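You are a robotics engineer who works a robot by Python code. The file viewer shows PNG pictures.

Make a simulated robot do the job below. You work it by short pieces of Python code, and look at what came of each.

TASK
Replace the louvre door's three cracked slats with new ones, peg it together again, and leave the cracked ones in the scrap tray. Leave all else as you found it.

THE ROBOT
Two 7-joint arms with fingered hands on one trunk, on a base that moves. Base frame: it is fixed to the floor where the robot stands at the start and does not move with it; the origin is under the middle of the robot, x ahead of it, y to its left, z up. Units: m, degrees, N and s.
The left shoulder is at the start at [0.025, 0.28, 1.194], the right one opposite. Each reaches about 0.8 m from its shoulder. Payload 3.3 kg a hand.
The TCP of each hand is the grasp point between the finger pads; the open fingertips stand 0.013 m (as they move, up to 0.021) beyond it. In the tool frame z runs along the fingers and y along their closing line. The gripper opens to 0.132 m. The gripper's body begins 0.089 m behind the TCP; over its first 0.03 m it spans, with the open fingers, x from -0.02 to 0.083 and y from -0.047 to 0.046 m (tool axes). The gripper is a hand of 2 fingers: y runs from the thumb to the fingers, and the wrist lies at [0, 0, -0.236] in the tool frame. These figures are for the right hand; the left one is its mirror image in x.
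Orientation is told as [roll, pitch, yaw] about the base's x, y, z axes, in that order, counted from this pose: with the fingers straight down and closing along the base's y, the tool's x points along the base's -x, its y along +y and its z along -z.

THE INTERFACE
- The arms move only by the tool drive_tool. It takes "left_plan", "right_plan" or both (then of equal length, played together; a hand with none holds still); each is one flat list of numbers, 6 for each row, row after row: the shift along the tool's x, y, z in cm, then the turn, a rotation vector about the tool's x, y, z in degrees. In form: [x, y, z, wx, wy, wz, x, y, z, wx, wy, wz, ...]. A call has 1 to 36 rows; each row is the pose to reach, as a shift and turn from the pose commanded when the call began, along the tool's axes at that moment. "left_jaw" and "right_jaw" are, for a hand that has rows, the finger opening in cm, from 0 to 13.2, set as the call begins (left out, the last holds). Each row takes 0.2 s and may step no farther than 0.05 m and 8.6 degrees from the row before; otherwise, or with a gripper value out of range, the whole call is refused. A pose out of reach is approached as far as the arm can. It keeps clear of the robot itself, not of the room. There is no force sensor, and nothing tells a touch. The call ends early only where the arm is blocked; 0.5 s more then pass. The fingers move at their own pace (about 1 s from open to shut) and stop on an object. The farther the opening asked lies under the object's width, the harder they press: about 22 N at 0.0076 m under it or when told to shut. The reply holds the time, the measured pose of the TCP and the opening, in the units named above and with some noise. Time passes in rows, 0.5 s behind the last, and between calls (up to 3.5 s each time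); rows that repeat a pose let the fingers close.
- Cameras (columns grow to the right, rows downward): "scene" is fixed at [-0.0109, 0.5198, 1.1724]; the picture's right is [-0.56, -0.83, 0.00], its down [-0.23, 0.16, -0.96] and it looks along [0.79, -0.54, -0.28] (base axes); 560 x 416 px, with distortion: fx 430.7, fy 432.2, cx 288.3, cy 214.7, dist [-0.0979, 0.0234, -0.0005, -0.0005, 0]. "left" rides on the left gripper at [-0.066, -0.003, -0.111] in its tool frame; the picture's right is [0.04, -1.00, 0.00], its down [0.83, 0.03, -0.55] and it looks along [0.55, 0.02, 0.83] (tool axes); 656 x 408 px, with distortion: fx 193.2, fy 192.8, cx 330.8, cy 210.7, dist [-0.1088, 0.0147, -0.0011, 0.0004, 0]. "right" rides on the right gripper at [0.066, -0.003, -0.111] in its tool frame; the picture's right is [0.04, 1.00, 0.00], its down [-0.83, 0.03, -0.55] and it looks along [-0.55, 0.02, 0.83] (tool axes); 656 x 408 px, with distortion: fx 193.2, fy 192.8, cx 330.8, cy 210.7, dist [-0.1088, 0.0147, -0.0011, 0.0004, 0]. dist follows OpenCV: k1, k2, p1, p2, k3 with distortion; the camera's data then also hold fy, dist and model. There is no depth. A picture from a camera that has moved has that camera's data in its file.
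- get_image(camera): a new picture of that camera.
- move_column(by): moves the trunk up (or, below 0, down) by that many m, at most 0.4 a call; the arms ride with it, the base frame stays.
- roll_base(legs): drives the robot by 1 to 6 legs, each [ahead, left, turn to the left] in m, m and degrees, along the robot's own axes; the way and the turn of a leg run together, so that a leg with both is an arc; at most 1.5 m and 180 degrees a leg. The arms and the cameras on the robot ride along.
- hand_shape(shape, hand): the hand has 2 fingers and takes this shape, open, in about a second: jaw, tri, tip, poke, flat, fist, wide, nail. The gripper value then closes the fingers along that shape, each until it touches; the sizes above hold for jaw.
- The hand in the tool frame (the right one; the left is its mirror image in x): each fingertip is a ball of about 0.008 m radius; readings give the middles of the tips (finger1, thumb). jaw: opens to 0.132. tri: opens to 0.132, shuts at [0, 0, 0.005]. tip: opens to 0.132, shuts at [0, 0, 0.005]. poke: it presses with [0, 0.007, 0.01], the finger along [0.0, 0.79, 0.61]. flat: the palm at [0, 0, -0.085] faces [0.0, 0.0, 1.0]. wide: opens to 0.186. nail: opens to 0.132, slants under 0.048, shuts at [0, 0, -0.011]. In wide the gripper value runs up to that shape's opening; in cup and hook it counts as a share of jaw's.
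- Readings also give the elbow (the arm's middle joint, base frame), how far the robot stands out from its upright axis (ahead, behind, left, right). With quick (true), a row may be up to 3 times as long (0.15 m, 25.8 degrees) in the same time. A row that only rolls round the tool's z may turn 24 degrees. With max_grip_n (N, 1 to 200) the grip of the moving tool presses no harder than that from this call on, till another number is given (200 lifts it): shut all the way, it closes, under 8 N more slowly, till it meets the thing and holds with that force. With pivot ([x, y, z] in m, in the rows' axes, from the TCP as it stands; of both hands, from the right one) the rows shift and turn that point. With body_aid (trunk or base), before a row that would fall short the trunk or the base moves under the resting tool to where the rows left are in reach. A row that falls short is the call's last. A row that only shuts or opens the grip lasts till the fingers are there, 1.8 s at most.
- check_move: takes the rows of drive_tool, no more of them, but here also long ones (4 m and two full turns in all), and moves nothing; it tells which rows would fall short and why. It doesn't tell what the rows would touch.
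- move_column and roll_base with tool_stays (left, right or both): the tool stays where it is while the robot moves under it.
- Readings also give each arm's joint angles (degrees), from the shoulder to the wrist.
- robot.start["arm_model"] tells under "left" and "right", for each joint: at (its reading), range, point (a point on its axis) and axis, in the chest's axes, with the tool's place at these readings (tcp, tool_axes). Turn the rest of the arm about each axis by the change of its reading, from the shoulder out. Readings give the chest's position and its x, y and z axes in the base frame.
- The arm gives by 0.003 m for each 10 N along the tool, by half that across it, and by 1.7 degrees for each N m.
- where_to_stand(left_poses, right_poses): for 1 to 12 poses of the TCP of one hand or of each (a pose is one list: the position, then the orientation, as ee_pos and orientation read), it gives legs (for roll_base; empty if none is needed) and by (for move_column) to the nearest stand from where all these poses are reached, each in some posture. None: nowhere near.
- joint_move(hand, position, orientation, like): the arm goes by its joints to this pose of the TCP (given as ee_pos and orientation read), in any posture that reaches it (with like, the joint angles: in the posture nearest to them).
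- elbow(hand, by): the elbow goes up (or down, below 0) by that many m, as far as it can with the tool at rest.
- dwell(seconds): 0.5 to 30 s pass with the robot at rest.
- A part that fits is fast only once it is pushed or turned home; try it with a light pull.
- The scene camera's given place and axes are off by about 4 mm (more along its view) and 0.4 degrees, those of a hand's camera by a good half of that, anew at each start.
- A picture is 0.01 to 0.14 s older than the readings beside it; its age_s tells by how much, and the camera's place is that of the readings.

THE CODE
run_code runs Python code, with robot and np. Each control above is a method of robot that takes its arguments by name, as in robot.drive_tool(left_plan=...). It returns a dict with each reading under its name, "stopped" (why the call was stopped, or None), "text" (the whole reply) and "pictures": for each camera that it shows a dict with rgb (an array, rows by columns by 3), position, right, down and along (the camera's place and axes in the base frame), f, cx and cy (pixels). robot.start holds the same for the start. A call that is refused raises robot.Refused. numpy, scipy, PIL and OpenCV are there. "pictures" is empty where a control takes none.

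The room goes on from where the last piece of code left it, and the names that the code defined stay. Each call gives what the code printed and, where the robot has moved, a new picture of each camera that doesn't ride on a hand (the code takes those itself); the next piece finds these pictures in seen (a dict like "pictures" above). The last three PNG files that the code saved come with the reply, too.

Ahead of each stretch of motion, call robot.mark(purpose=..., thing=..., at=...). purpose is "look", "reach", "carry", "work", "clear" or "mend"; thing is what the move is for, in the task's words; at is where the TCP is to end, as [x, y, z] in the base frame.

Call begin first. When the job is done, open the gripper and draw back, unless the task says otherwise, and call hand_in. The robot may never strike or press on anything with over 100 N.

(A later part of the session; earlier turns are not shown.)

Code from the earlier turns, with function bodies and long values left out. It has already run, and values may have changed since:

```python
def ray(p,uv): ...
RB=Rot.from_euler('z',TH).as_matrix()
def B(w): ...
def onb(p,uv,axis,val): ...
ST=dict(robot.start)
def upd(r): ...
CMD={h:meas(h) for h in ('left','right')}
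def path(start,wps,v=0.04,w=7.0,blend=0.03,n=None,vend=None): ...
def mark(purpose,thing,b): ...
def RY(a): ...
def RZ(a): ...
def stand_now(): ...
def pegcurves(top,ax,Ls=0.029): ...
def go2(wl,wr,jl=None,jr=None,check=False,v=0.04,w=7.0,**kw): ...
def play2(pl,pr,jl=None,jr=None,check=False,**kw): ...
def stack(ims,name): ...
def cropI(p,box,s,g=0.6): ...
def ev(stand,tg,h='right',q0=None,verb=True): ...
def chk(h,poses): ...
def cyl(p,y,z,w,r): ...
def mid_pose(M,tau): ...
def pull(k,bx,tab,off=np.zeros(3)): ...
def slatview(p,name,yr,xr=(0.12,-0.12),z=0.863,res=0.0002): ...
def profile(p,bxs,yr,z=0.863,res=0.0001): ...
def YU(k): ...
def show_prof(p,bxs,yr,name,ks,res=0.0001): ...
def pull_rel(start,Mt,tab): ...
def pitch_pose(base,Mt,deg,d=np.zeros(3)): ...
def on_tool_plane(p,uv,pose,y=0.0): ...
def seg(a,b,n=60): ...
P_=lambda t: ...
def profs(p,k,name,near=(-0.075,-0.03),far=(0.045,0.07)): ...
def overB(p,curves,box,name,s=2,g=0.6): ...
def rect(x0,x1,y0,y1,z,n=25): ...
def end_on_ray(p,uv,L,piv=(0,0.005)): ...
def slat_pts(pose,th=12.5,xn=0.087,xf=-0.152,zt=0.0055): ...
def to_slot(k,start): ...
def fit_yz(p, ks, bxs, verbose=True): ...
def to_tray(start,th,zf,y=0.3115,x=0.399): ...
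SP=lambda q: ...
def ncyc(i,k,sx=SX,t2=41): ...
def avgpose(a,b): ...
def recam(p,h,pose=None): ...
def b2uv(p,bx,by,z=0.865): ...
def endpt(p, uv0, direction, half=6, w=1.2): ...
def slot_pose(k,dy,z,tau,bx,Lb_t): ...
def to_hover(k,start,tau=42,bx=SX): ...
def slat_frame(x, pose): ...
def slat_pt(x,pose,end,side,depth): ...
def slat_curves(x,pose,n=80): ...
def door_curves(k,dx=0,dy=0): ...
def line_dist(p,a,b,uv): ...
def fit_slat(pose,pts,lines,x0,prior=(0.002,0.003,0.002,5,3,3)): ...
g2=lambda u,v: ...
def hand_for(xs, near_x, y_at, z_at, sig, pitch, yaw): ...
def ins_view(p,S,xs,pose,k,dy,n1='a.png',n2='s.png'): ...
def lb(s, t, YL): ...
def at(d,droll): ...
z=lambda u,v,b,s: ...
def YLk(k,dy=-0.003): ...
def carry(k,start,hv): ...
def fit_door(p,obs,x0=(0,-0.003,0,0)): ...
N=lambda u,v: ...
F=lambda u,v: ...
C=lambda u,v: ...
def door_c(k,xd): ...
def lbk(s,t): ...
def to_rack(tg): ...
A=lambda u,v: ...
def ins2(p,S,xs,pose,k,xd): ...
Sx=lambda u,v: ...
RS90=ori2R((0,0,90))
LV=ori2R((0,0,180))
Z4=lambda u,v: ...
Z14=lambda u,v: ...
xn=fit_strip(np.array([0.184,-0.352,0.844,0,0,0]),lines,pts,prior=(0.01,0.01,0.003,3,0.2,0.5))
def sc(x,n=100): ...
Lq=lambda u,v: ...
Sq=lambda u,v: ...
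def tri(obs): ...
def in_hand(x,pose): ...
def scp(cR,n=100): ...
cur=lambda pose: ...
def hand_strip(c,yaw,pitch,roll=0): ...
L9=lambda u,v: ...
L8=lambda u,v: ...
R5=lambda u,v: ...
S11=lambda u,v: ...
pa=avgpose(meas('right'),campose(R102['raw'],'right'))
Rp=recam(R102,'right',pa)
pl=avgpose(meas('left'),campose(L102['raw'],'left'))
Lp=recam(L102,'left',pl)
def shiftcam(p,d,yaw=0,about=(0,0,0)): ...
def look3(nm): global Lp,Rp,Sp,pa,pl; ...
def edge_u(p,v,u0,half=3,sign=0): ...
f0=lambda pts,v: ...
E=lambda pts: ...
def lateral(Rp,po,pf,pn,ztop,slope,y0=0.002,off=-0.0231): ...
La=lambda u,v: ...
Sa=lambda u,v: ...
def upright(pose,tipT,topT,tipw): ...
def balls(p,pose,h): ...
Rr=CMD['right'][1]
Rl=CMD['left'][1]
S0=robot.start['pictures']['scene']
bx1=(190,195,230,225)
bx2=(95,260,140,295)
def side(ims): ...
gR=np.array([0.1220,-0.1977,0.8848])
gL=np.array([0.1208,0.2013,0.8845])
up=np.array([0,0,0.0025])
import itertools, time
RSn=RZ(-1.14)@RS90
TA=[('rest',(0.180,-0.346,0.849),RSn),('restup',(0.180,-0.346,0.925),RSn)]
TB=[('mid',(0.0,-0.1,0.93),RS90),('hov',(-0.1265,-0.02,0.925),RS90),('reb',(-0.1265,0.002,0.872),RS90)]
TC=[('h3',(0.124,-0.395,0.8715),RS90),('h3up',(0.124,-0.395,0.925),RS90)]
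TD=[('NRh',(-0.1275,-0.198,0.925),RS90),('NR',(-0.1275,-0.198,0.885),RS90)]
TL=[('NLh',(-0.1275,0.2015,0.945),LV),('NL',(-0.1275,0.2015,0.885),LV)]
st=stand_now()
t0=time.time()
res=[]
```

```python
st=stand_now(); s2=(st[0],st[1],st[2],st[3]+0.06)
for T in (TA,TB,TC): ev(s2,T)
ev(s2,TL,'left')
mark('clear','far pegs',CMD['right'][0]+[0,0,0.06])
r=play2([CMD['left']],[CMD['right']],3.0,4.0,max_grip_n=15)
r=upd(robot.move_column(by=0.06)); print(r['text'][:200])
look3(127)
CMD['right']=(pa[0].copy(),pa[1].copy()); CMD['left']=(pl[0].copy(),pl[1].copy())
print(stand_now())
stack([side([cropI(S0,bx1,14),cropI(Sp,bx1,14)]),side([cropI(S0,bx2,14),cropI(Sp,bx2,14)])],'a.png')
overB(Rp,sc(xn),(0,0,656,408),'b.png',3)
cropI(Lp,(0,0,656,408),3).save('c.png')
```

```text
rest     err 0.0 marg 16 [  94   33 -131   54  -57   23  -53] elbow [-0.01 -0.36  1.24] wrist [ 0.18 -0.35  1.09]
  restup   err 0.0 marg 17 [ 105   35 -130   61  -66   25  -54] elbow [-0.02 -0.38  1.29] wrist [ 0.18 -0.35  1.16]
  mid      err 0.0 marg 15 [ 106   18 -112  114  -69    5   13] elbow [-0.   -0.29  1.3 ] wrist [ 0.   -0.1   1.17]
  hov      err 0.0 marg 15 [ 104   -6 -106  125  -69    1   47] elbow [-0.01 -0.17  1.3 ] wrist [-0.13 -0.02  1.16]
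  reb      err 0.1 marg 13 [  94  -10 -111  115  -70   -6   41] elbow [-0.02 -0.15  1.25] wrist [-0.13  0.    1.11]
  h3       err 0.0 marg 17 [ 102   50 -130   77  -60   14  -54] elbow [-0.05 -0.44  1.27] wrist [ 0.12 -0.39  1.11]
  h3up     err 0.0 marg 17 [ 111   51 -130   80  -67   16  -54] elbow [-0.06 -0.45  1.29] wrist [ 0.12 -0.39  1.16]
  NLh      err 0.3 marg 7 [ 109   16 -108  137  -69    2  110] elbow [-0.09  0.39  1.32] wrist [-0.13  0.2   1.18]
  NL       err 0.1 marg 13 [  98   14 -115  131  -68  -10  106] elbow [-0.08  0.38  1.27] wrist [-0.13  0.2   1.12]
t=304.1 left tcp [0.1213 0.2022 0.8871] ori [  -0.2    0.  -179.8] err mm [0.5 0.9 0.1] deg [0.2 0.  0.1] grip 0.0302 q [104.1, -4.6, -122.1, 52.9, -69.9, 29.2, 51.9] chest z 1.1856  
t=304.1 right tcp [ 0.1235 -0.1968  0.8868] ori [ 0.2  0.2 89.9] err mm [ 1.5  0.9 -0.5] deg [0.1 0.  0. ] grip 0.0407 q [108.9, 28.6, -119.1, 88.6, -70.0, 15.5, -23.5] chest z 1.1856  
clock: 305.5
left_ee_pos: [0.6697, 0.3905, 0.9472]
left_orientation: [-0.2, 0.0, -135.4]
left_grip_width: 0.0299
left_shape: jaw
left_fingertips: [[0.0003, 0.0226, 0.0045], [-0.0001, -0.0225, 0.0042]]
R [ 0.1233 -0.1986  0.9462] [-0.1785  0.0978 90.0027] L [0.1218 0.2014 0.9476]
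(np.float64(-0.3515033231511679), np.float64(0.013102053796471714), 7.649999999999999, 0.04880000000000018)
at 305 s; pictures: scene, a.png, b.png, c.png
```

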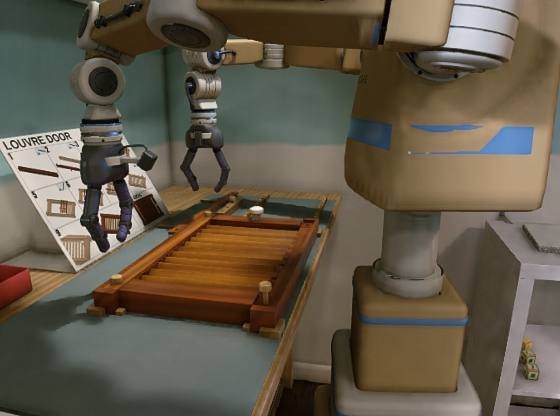

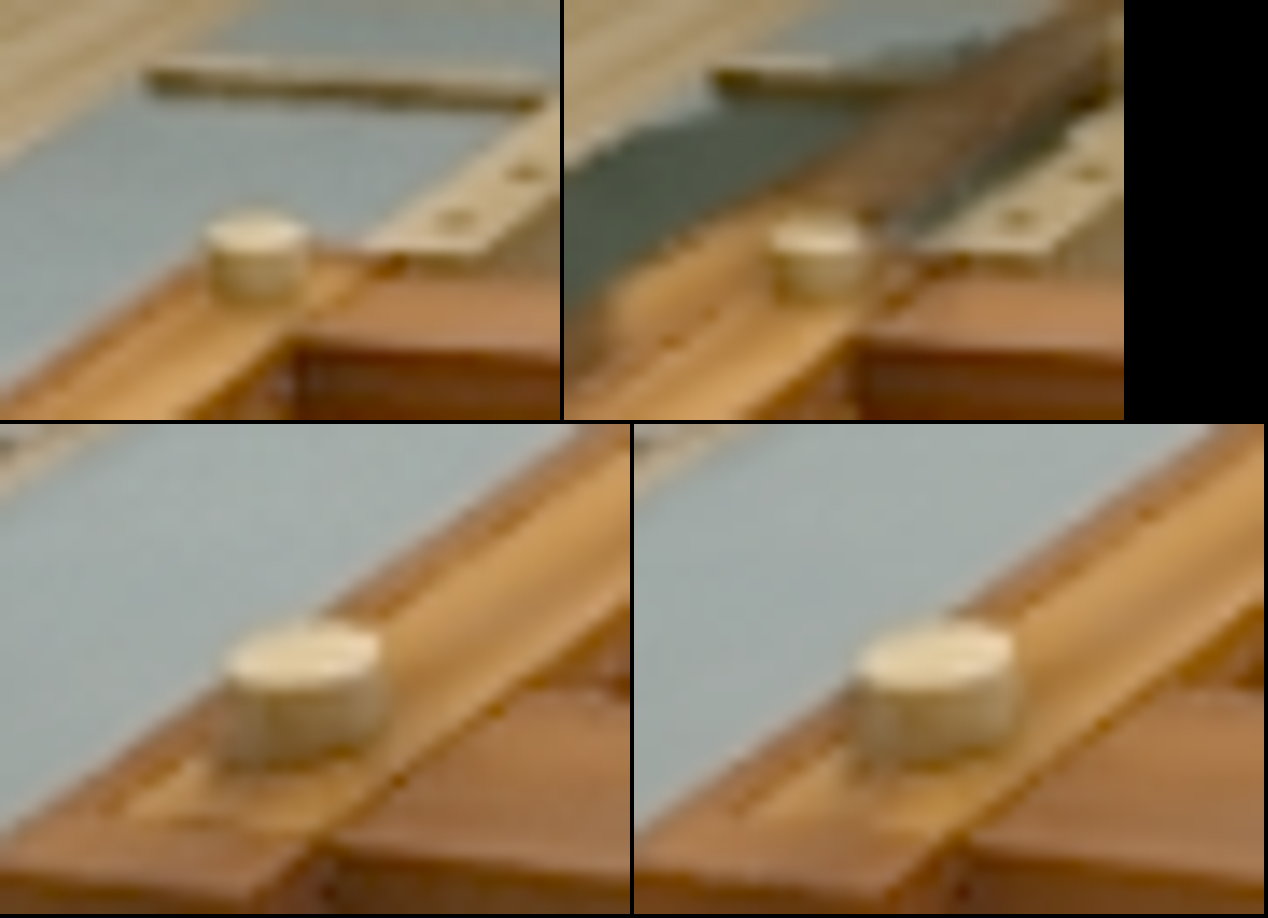

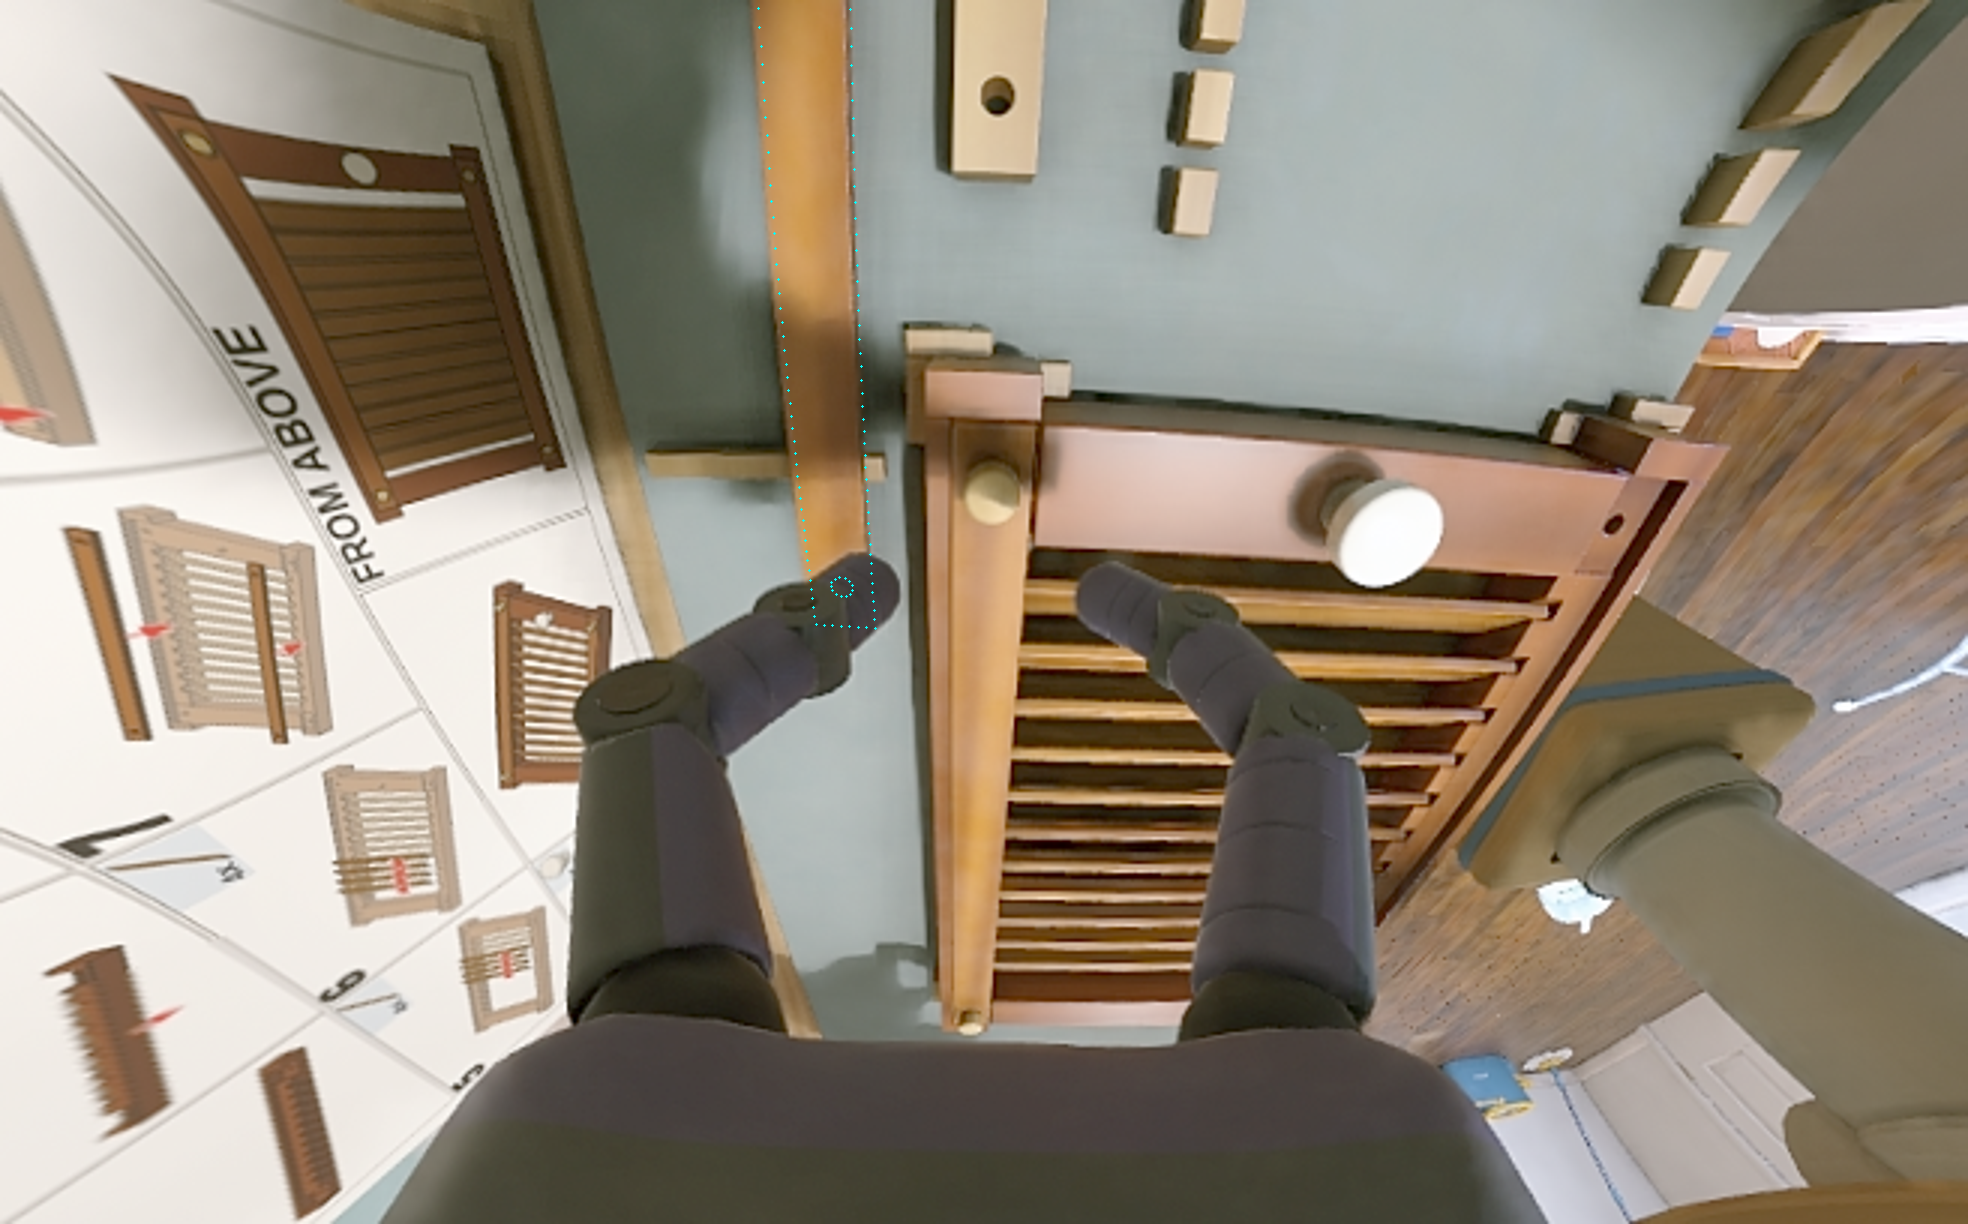

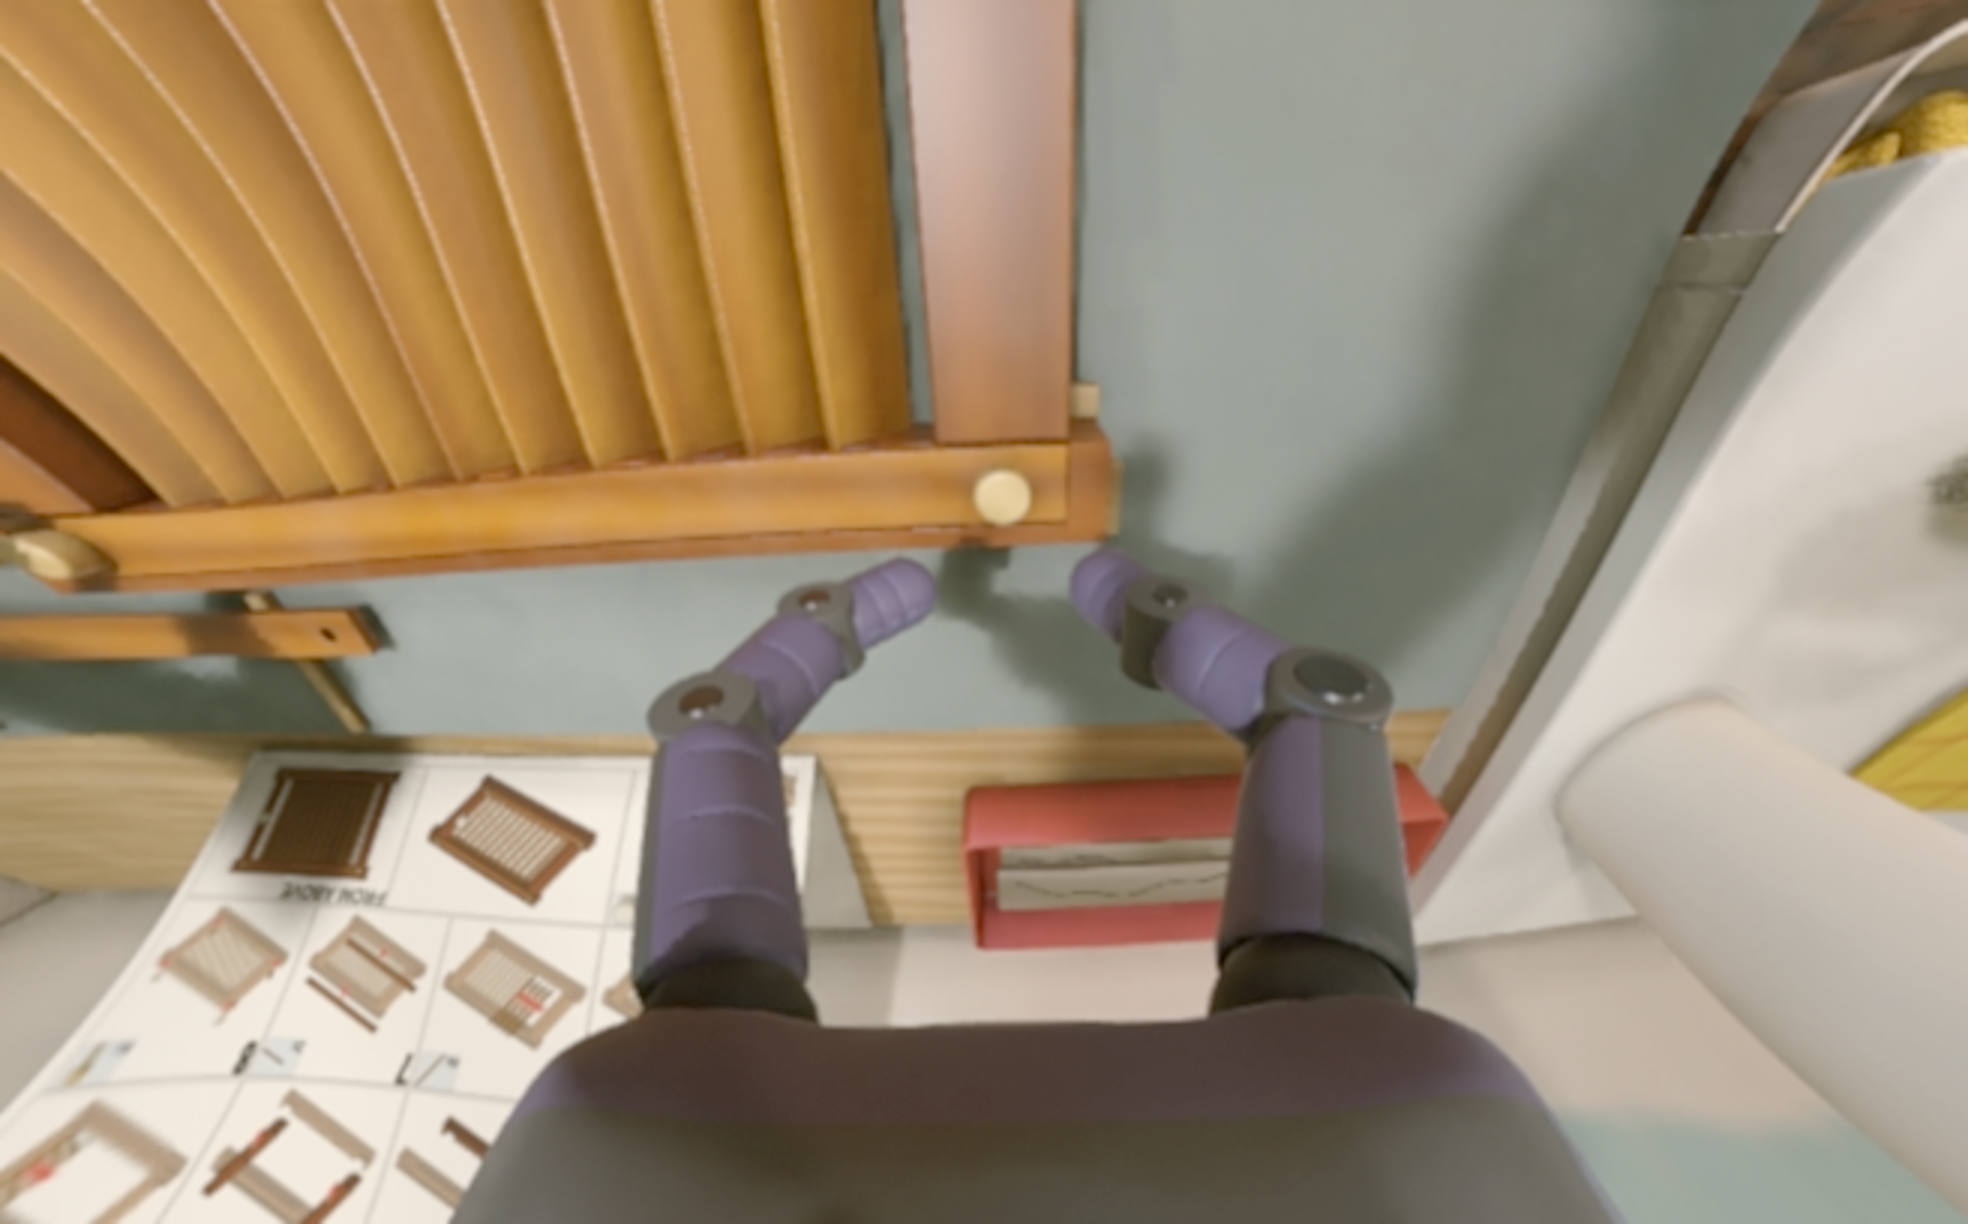

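```python
for uv in [(952,172),(1035,175),(954,5),(1045,5),(997,95)]:
    print(uv,onb(Rp,z(*uv,(0,0),3),2,0.854))
for uv in [(757,20),(850,20),(768,180),(853,180),(800,540),(866,540)]:
    print(uv,onb(Rp,z(*uv,(0,0),3),2,0.847))
print(onb(Rp,z(1612,523,(0,0),3),2,0.8645))
print(ST['right_fingertips'])
# knuckles of the inner finger
for uv in [(1197,603),(1312,712)]:
    o,d=ray(Rp,z(*uv,(0,0),3)); o=pa[1].T@(B(o)-pa[0]); d=pa[1].T@RB.T@d; print(o+d*(0.010-o[0])/d[0])
print(chk('right',path(CMD['right'],[((0.180,-0.346,0.89),RSn),((0.180,-0.346,0.849),RSn),((0.180,-0.346,0.925),RSn),((-0.1265,-0.0,0.925),RS90),((-0.1265,0.002,0.872),RS90)],v=0.045)))
print(chk('left',path(CMD['left'],[((-0.1275,0.2015,0.93),LV),((-0.1275,0.2015,0.885),LV),((-0.1275,0.2015,0.945),LV)])))
```

```text
(952, 172) [ 0.1382 -0.2891  0.854 ]
(1035, 175) [ 0.1142 -0.2893  0.854 ]
(954, 5) [ 0.1383 -0.3292  0.854 ]
(1045, 5) [ 0.1142 -0.3301  0.854 ]
(997, 95) [ 0.126  -0.3087  0.854 ]
(757, 20) [ 0.1941 -0.3281  0.847 ]
(850, 20) [ 0.1677 -0.3277  0.847 ]
(768, 180) [ 0.1949 -0.2877  0.847 ]
(853, 180) [ 0.1686 -0.2874  0.847 ]
(800, 540) [ 0.1987 -0.1666  0.847 ]
(866, 540) [ 0.172  -0.1674  0.847 ]
[-0.1249 -0.1995  0.8645]
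[[-0.0001, 0.0277, 0.0048], [-0.0005, -0.028, 0.0042]]
[ 0.01    0.0408 -0.014 ]
[ 0.01    0.0498 -0.0462]
every row is in reach
every row is in reach
at 305 s; pictures: scene
```

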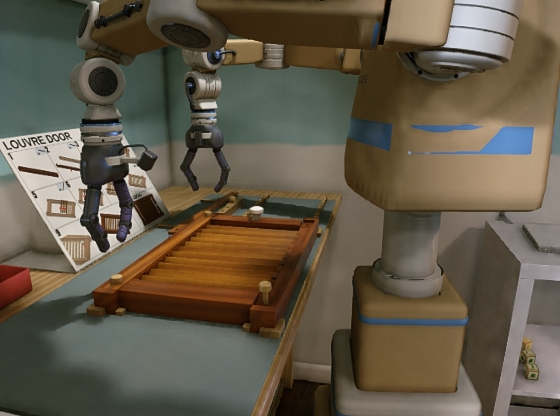

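```python
hR=np.array([0.1808,-0.346,0.868]); hL=np.array([-0.1272,0.2015,0.914])
mark('reach','near strip and near left peg',hR)
r=go2([((-0.1272,0.2015,0.935),LV),(hL,LV)],[((0.1808,-0.346,0.905),RSn),(hR,RSn)],3.0,3.4,v=0.035)
look3(128)
overB(Rp,sc(xn)+balls(Rp,pa,'right'),(200,0,460,360),'a.png',5)
overB(Lp,balls(Lp,pl,'left')+pegcurves(np.array([-0.1275,0.2015,0.8945]),[0,0,-1])[:2],(275,130,395,220),'b.png',10)
overB(Sp,balls(Sp,pl,'left')+pegcurves(np.array([-0.1275,0.2015,0.8945]),[0,0,-1])[:2],(235,245,305,325),'c.png',14)
```

```text
t=308.5 left tcp [-0.1277  0.2031  0.9135] ori [  0.1   0.  179.6] err mm [-0.5  1.6 -0.5] deg [-0.1  0.  -0.4] grip 0.0299 q [101.4, 15.3, -109.0, 134.6, -71.4, -4.1, 109.1] chest z 1.2432  
t=308.5 right tcp [ 0.1799 -0.3446  0.8662] ori [ 0.3  0.  89. ] err mm [-0.9  1.4 -1.8] deg [0.  0.3 0.2] grip 0.0332 q [92.0, 34.2, -118.5, 50.9, -68.4, 17.8, -61.5] chest z 1.2432  
R [ 0.1804 -0.3445  0.8669] [ 0.2564  0.053  89.0284] L [-0.1279  0.2029  0.9129]
at 309 s; pictures: scene, a.png, b.png, c.png
```

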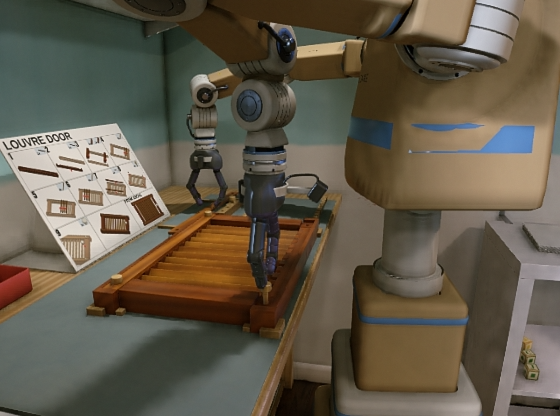

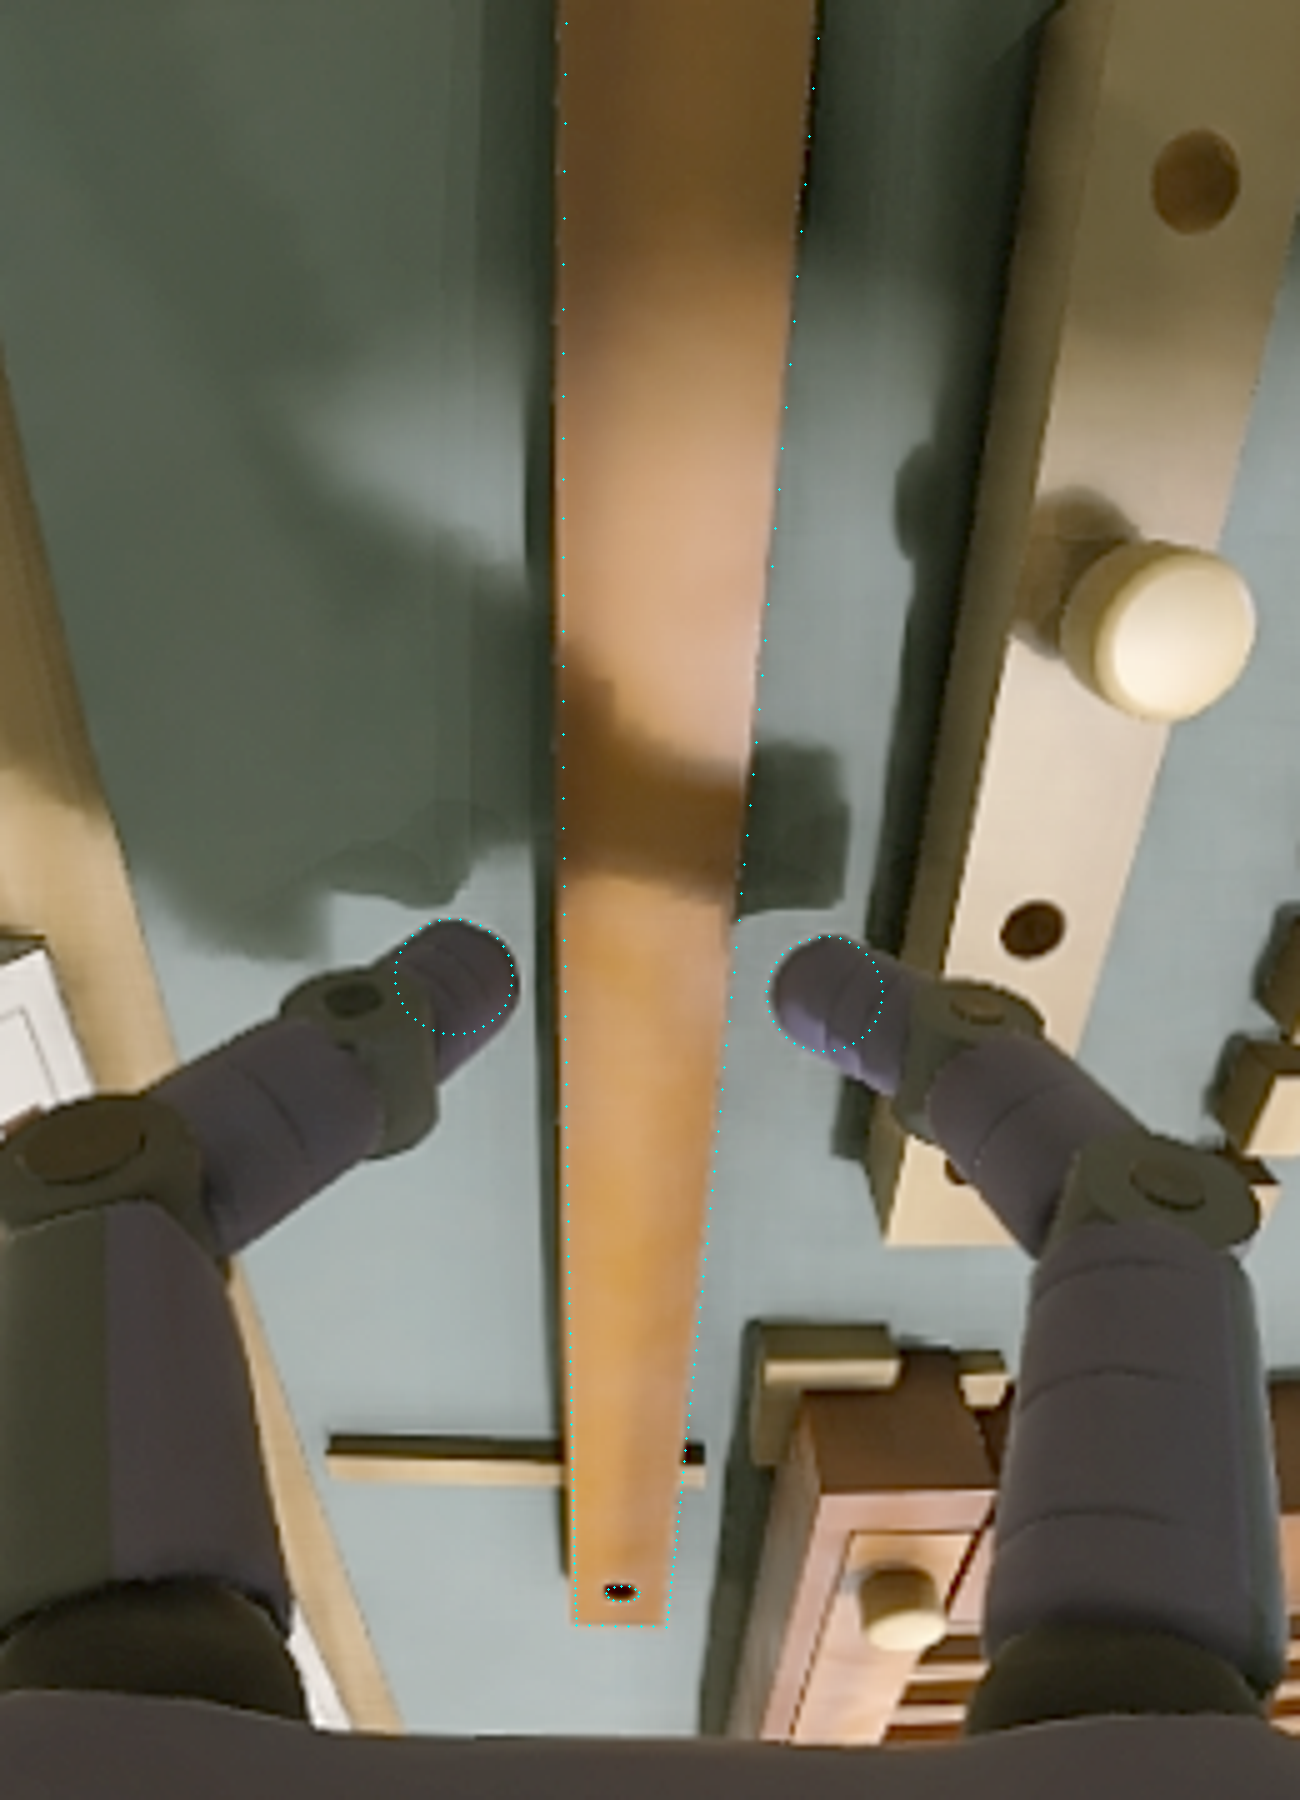

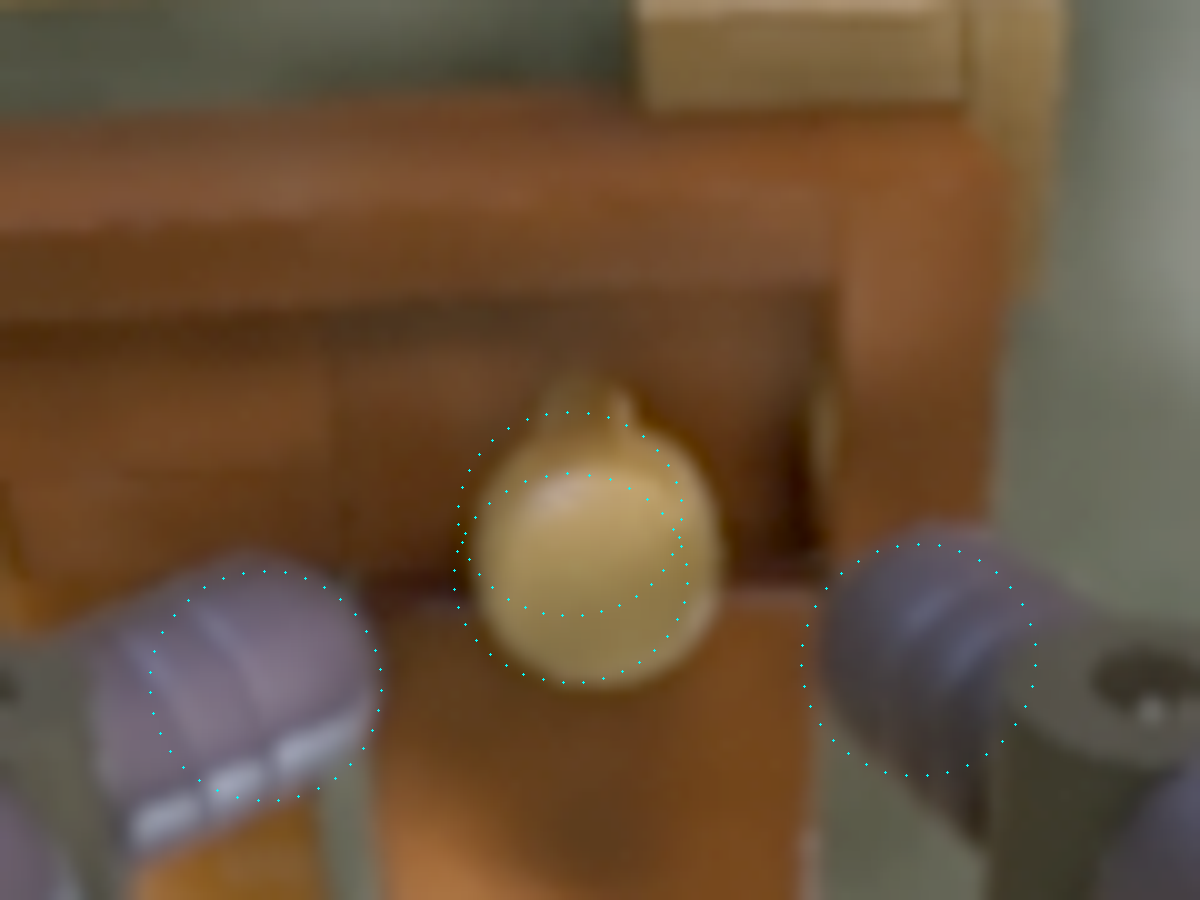

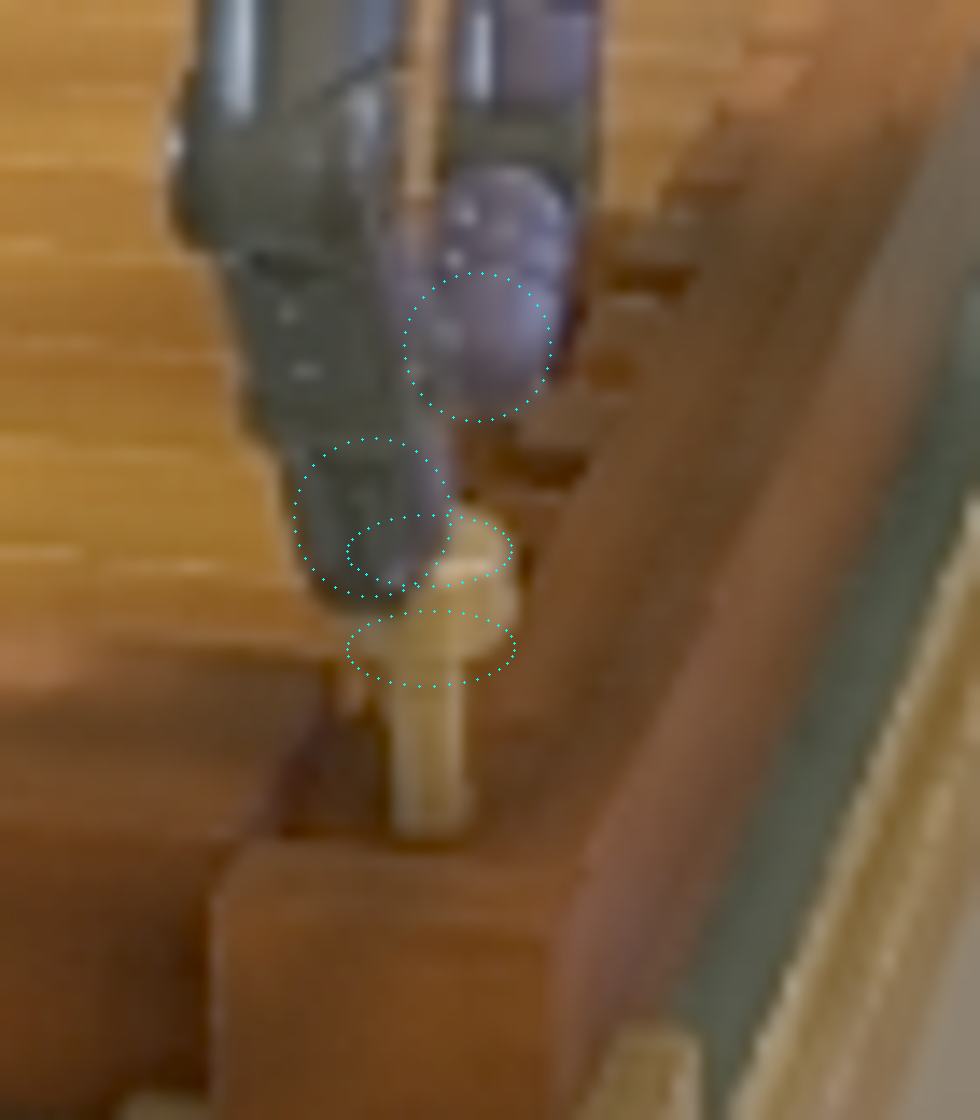

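```python
tNL=tri([(Lp,z(598,582,(275,130),10)),(Sp,z(432,540,(235,245),14))])
for zt in (0.894,0.896,0.898): print(onb(Lp,z(598,582,(275,130),10),2,zt))
print('scene top',onb(Sp,z(432,540,(235,245),14),1,0.2015),'scene base',onb(Sp,z(432,822,(235,245),14),2,0.8645), onb(Sp,z(432,822,(235,245),14),1,0.2015))
print('left base',onb(Lp,z(585,412,(275,130),10),2,0.8645))
print('left end wall',onb(Lp,z(835,400,(275,130),10),2,0.8705),'rim inner',onb(Lp,z(600,295,(275,130),10),2,0.8705),'rail edge',onb(Lp,z(760,595,(275,130),10),2,0.8705))
# strip edges
Lv=[(v,edge_u(Rp,v,311.0+ (v/330)*2.5,3)) for v in (10,60,110,170,230,280,315)]
Rv=[(v,edge_u(Rp,v,363-v*0.0915,3)) for v in (10,60,110,170,230,280,315)]
for (v,ul),(v,ur) in zip(Lv,Rv):
    a=onb(Rp,(ul,v),2,0.8472); b=onb(Rp,(ur,v),2,0.8472); print(v,np.round((a+b)/2,4),round(a[0]-b[0],4))
print('hole',onb(Rp,z(621,1592,(200,0),5),2,0.8472),'end',onb(Rp,z(620,1625,(200,0),5),2,0.8472))
print('h3 peg',onb(Rp,z(1178,636,(200,0),5),2,0.872))
```

```text
[-0.1284  0.2036  0.8962] [0.  0.  0.1 0. ]
[-0.1274  0.2036  0.894 ]
[-0.1284  0.2036  0.896 ]
[-0.1294  0.2036  0.898 ]
scene top [-0.1278  0.2015  0.8952] scene base [-0.1286  0.2066  0.8645] [-0.1273  0.2015  0.8617]
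left base [-0.1292  0.203   0.8645]
left end wall [-0.1318  0.2241  0.8705] rim inner [-0.1418  0.2046  0.8705] rail edge [-0.1135  0.2179  0.8705]
10 [ 0.1784 -0.4485  0.8472] 0.0266
60 [ 0.1791 -0.425   0.8472] 0.0263
110 [ 0.1798 -0.3982  0.8472] 0.026
170 [ 0.1807 -0.3584  0.8472] 0.0265
230 [ 0.182  -0.3031  0.8472] 0.0263
280 [ 0.1834 -0.2325  0.8472] 0.0261
315 [ 0.1854 -0.1551  0.8472] 0.0259
hole [ 0.1845 -0.1471  0.8472] end [ 0.1848 -0.1273  0.8472]
h3 peg [ 0.1247 -0.3948  0.872 ]
at 309 s; pictures: none, as the robot has not moved
```

```python
CMD['right']=(pa[0].copy(),pa[1].copy()); CMD['left']=(pl[0].copy(),pl[1].copy())
gR=np.array([0.1812,-0.3472,0.8488]); gL=np.array([-0.1279,0.2032,0.895])
RSn=RZ(-1.16)@RS90
mark('reach','near strip and near left peg',gR)
r=go2([(gL,LV)],[(gR,RSn)],v=0.007)
look3(129)
xn=np.array([0.1808,-0.3476,0.8472,-1.16,-0.06,0.02])
overB(Rp,sc(xn)+balls(Rp,pa,'right'),(270,140,400,240),'a.png',10)
overB(Lp,balls(Lp,pl,'left')+pegcurves(tNL,[0,0,-1])[:2],(275,140,395,230),'b.png',10)
overB(Sp,balls(Sp,pl,'left')+pegcurves(tNL,[0,0,-1])[:2],(235,245,305,325),'c.png',12)
print(ST['left_fingertips'],ST['right_fingertips'])
```

```text
t=309.6 left tcp [-0.1275  0.2031  0.8954] ori [  -0.1    0.  -179.9] err mm [ 0.4 -0.1  0.4] deg [0.1 0.  0.1] grip 0.0299 q [98.4, 14.7, -110.9, 132.3, -71.1, -7.3, 107.7] chest z 1.2433  
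t=309.6 right tcp [ 0.1808 -0.3462  0.8522] ori [ 0.  -0.1 88.4] err mm [-0.4  1.   3.4] deg [ 0.1 -0.  -0.4] grip 0.0335 q [89.6, 34.0, -118.5, 49.3, -66.2, 17.7, -61.6] chest z 1.2433  
R [ 0.1801 -0.3471  0.8516] [-0.0082 -0.0782 88.4807] L [-0.1277  0.2019  0.896 ]
[[0.0003, 0.0226, 0.0045], [-0.0001, -0.0225, 0.0042]] [[-0.0004, 0.0246, 0.0054], [0.0003, -0.0268, 0.0055]]
at 310 s; pictures: scene, a.png, b.png, c.png
```

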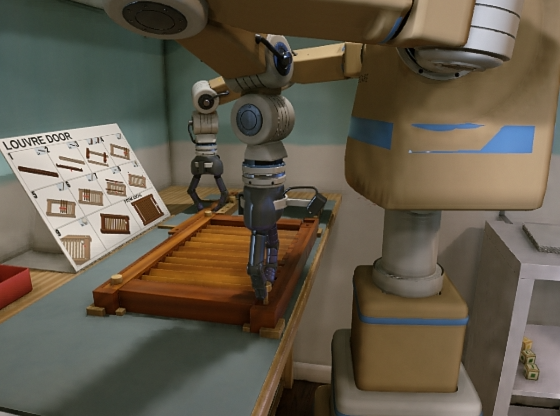

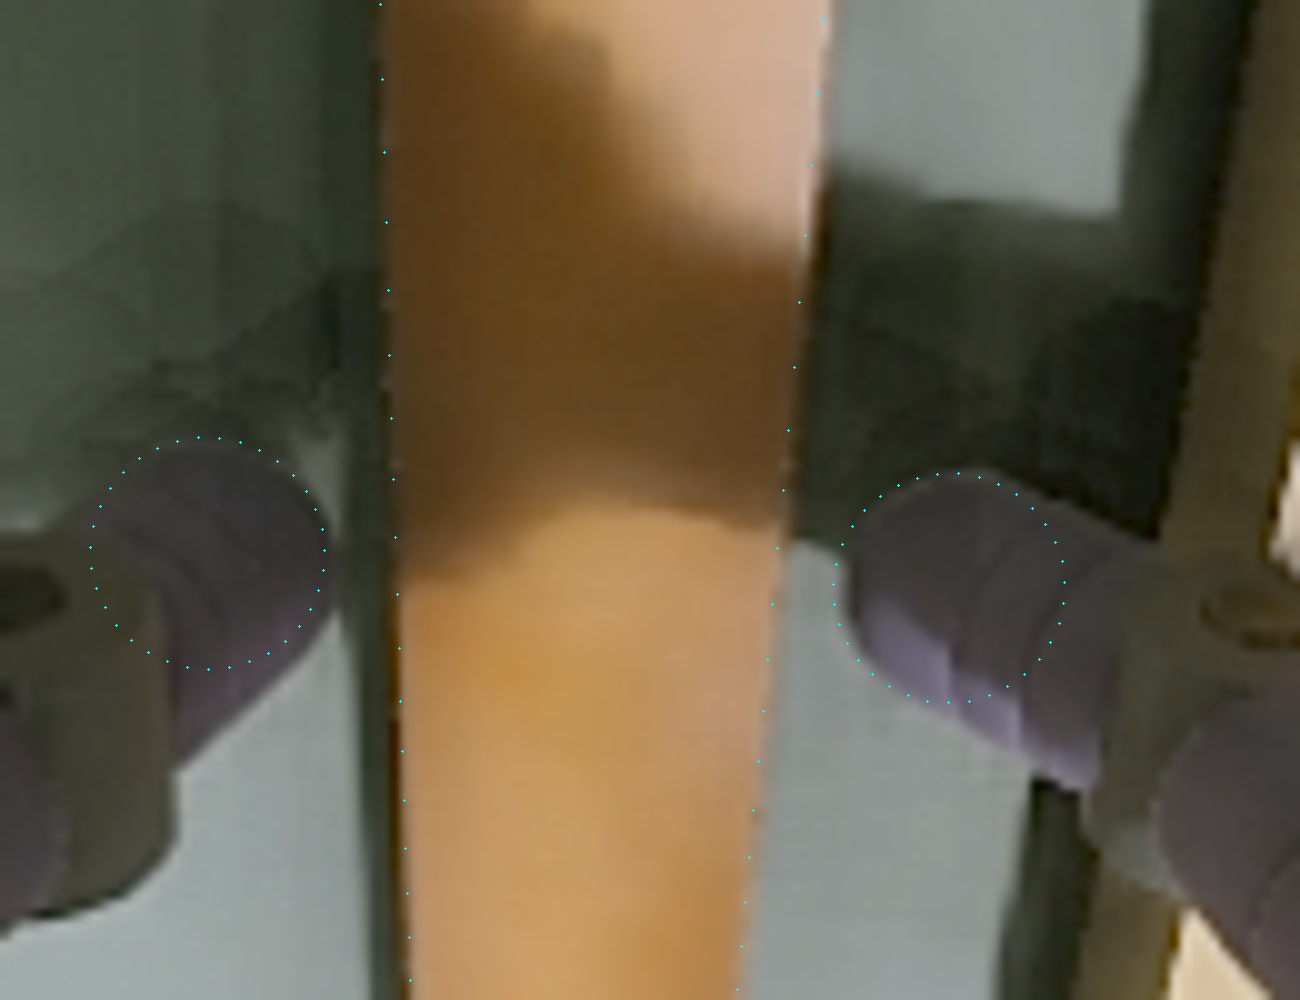

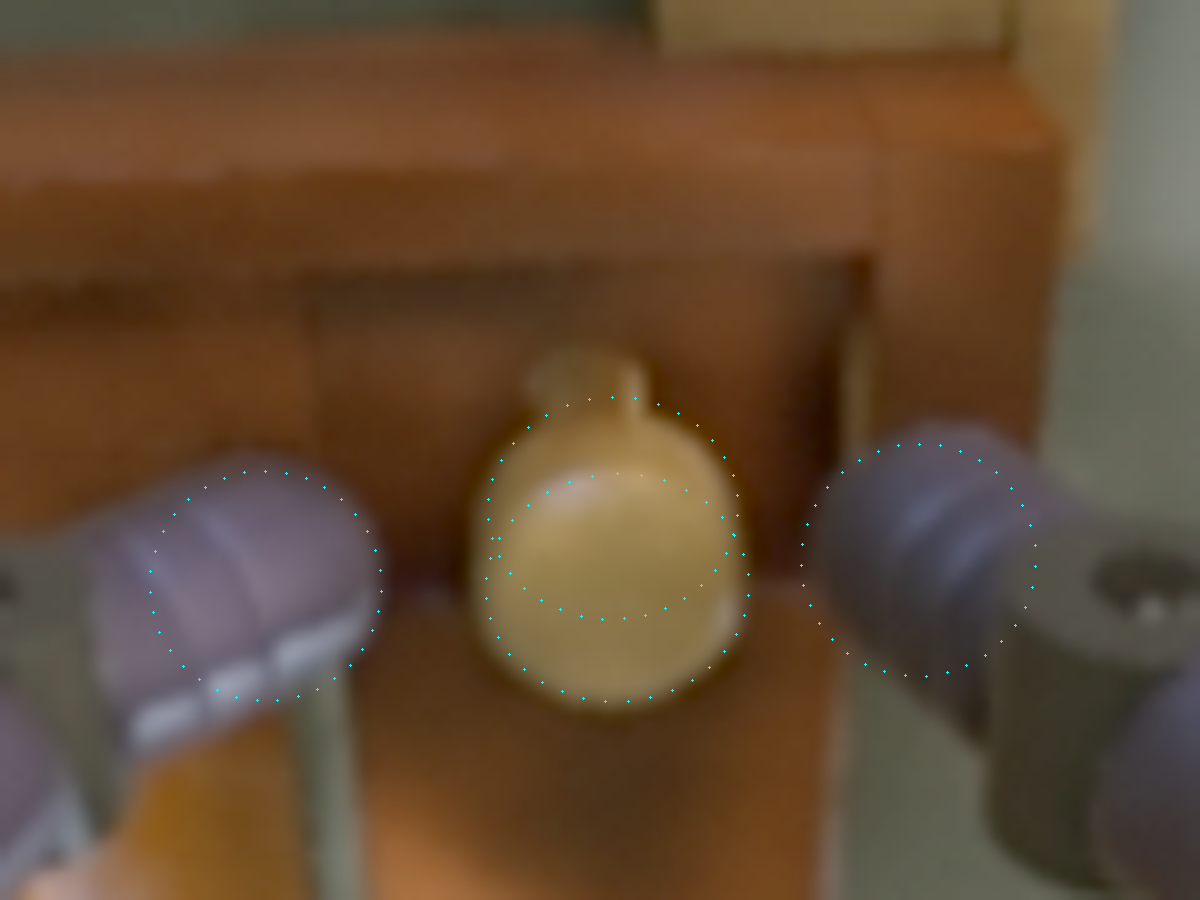

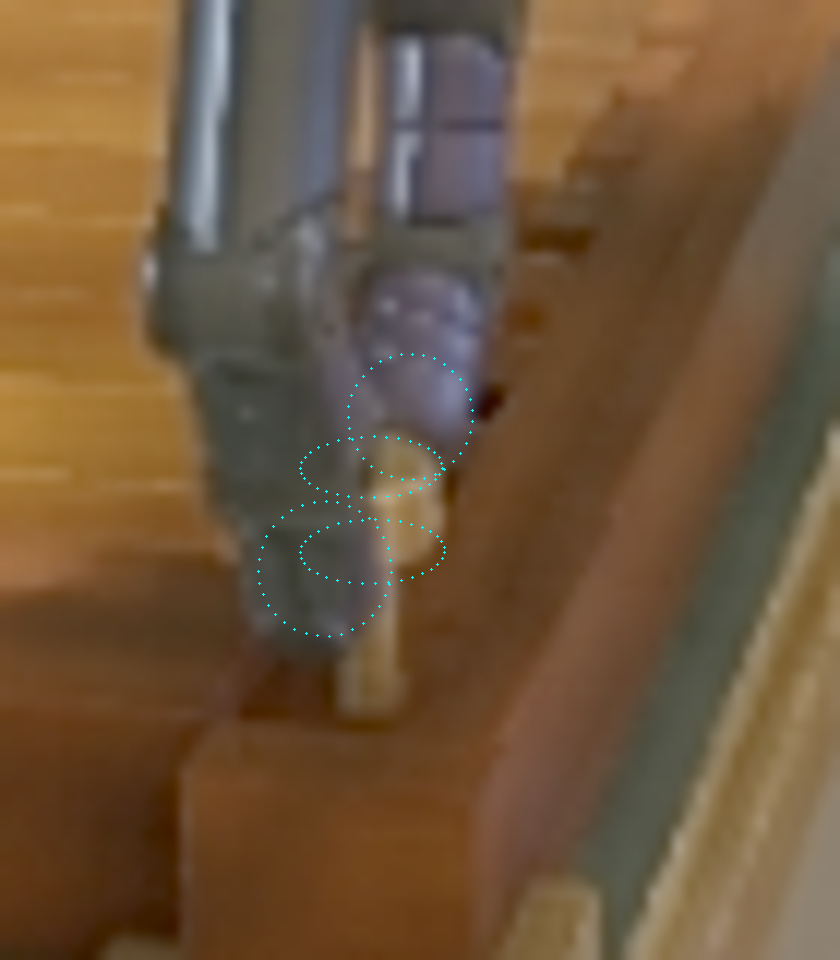

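```python
g2=CMD['right'][0]+[0.0005,0,-0.002]
mark('reach','near strip and near left peg',gR)
r=play2([CMD['left']]*4,[CMD['right'],CMD['right'],(g2,CMD['right'][1]),(g2,CMD['right'][1])],0,2.9,max_grip_n=12)
look3(130)
overB(Rp,sc(xn)+balls(Rp,pa,'right'),(270,140,400,240),'a.png',10)
overB(Lp,balls(Lp,pl,'left')+pegcurves(tNL,[0,0,-1])[:2],(275,140,395,230),'b.png',10)
print(ST['left_fingertips'],ST['right_fingertips'])
```

```text
t=311.4 left tcp [-0.1273  0.2031  0.8952] ori [  -0.1    0.  -179.9] err mm [ 0.6 -0.1  0.2] deg [0.1 0.  0.1] grip 0.0148 q [98.3, 14.7, -110.9, 132.4, -71.1, -7.3, 107.8] chest z 1.2433  
t=311.4 right tcp [ 0.1814 -0.348   0.8497] ori [ 0.  -0.1 88.4] err mm [-0.3 -0.8  2.9] deg [ 0.1 -0.  -0.4] grip 0.03 q [89.4, 33.7, -118.6, 48.7, -66.0, 17.9, -61.7] chest z 1.2433  
R [ 0.1808 -0.3478  0.8501] [-0.0101 -0.0735 88.5271] L [-0.1276  0.2019  0.8958]
[[0.0002, 0.0148, 0.0046], [0.0004, -0.0143, 0.0034]] [[0.0004, 0.0235, 0.0065], [-0.0002, -0.0232, 0.0045]]
at 311 s; pictures: scene, a.png, b.png
```

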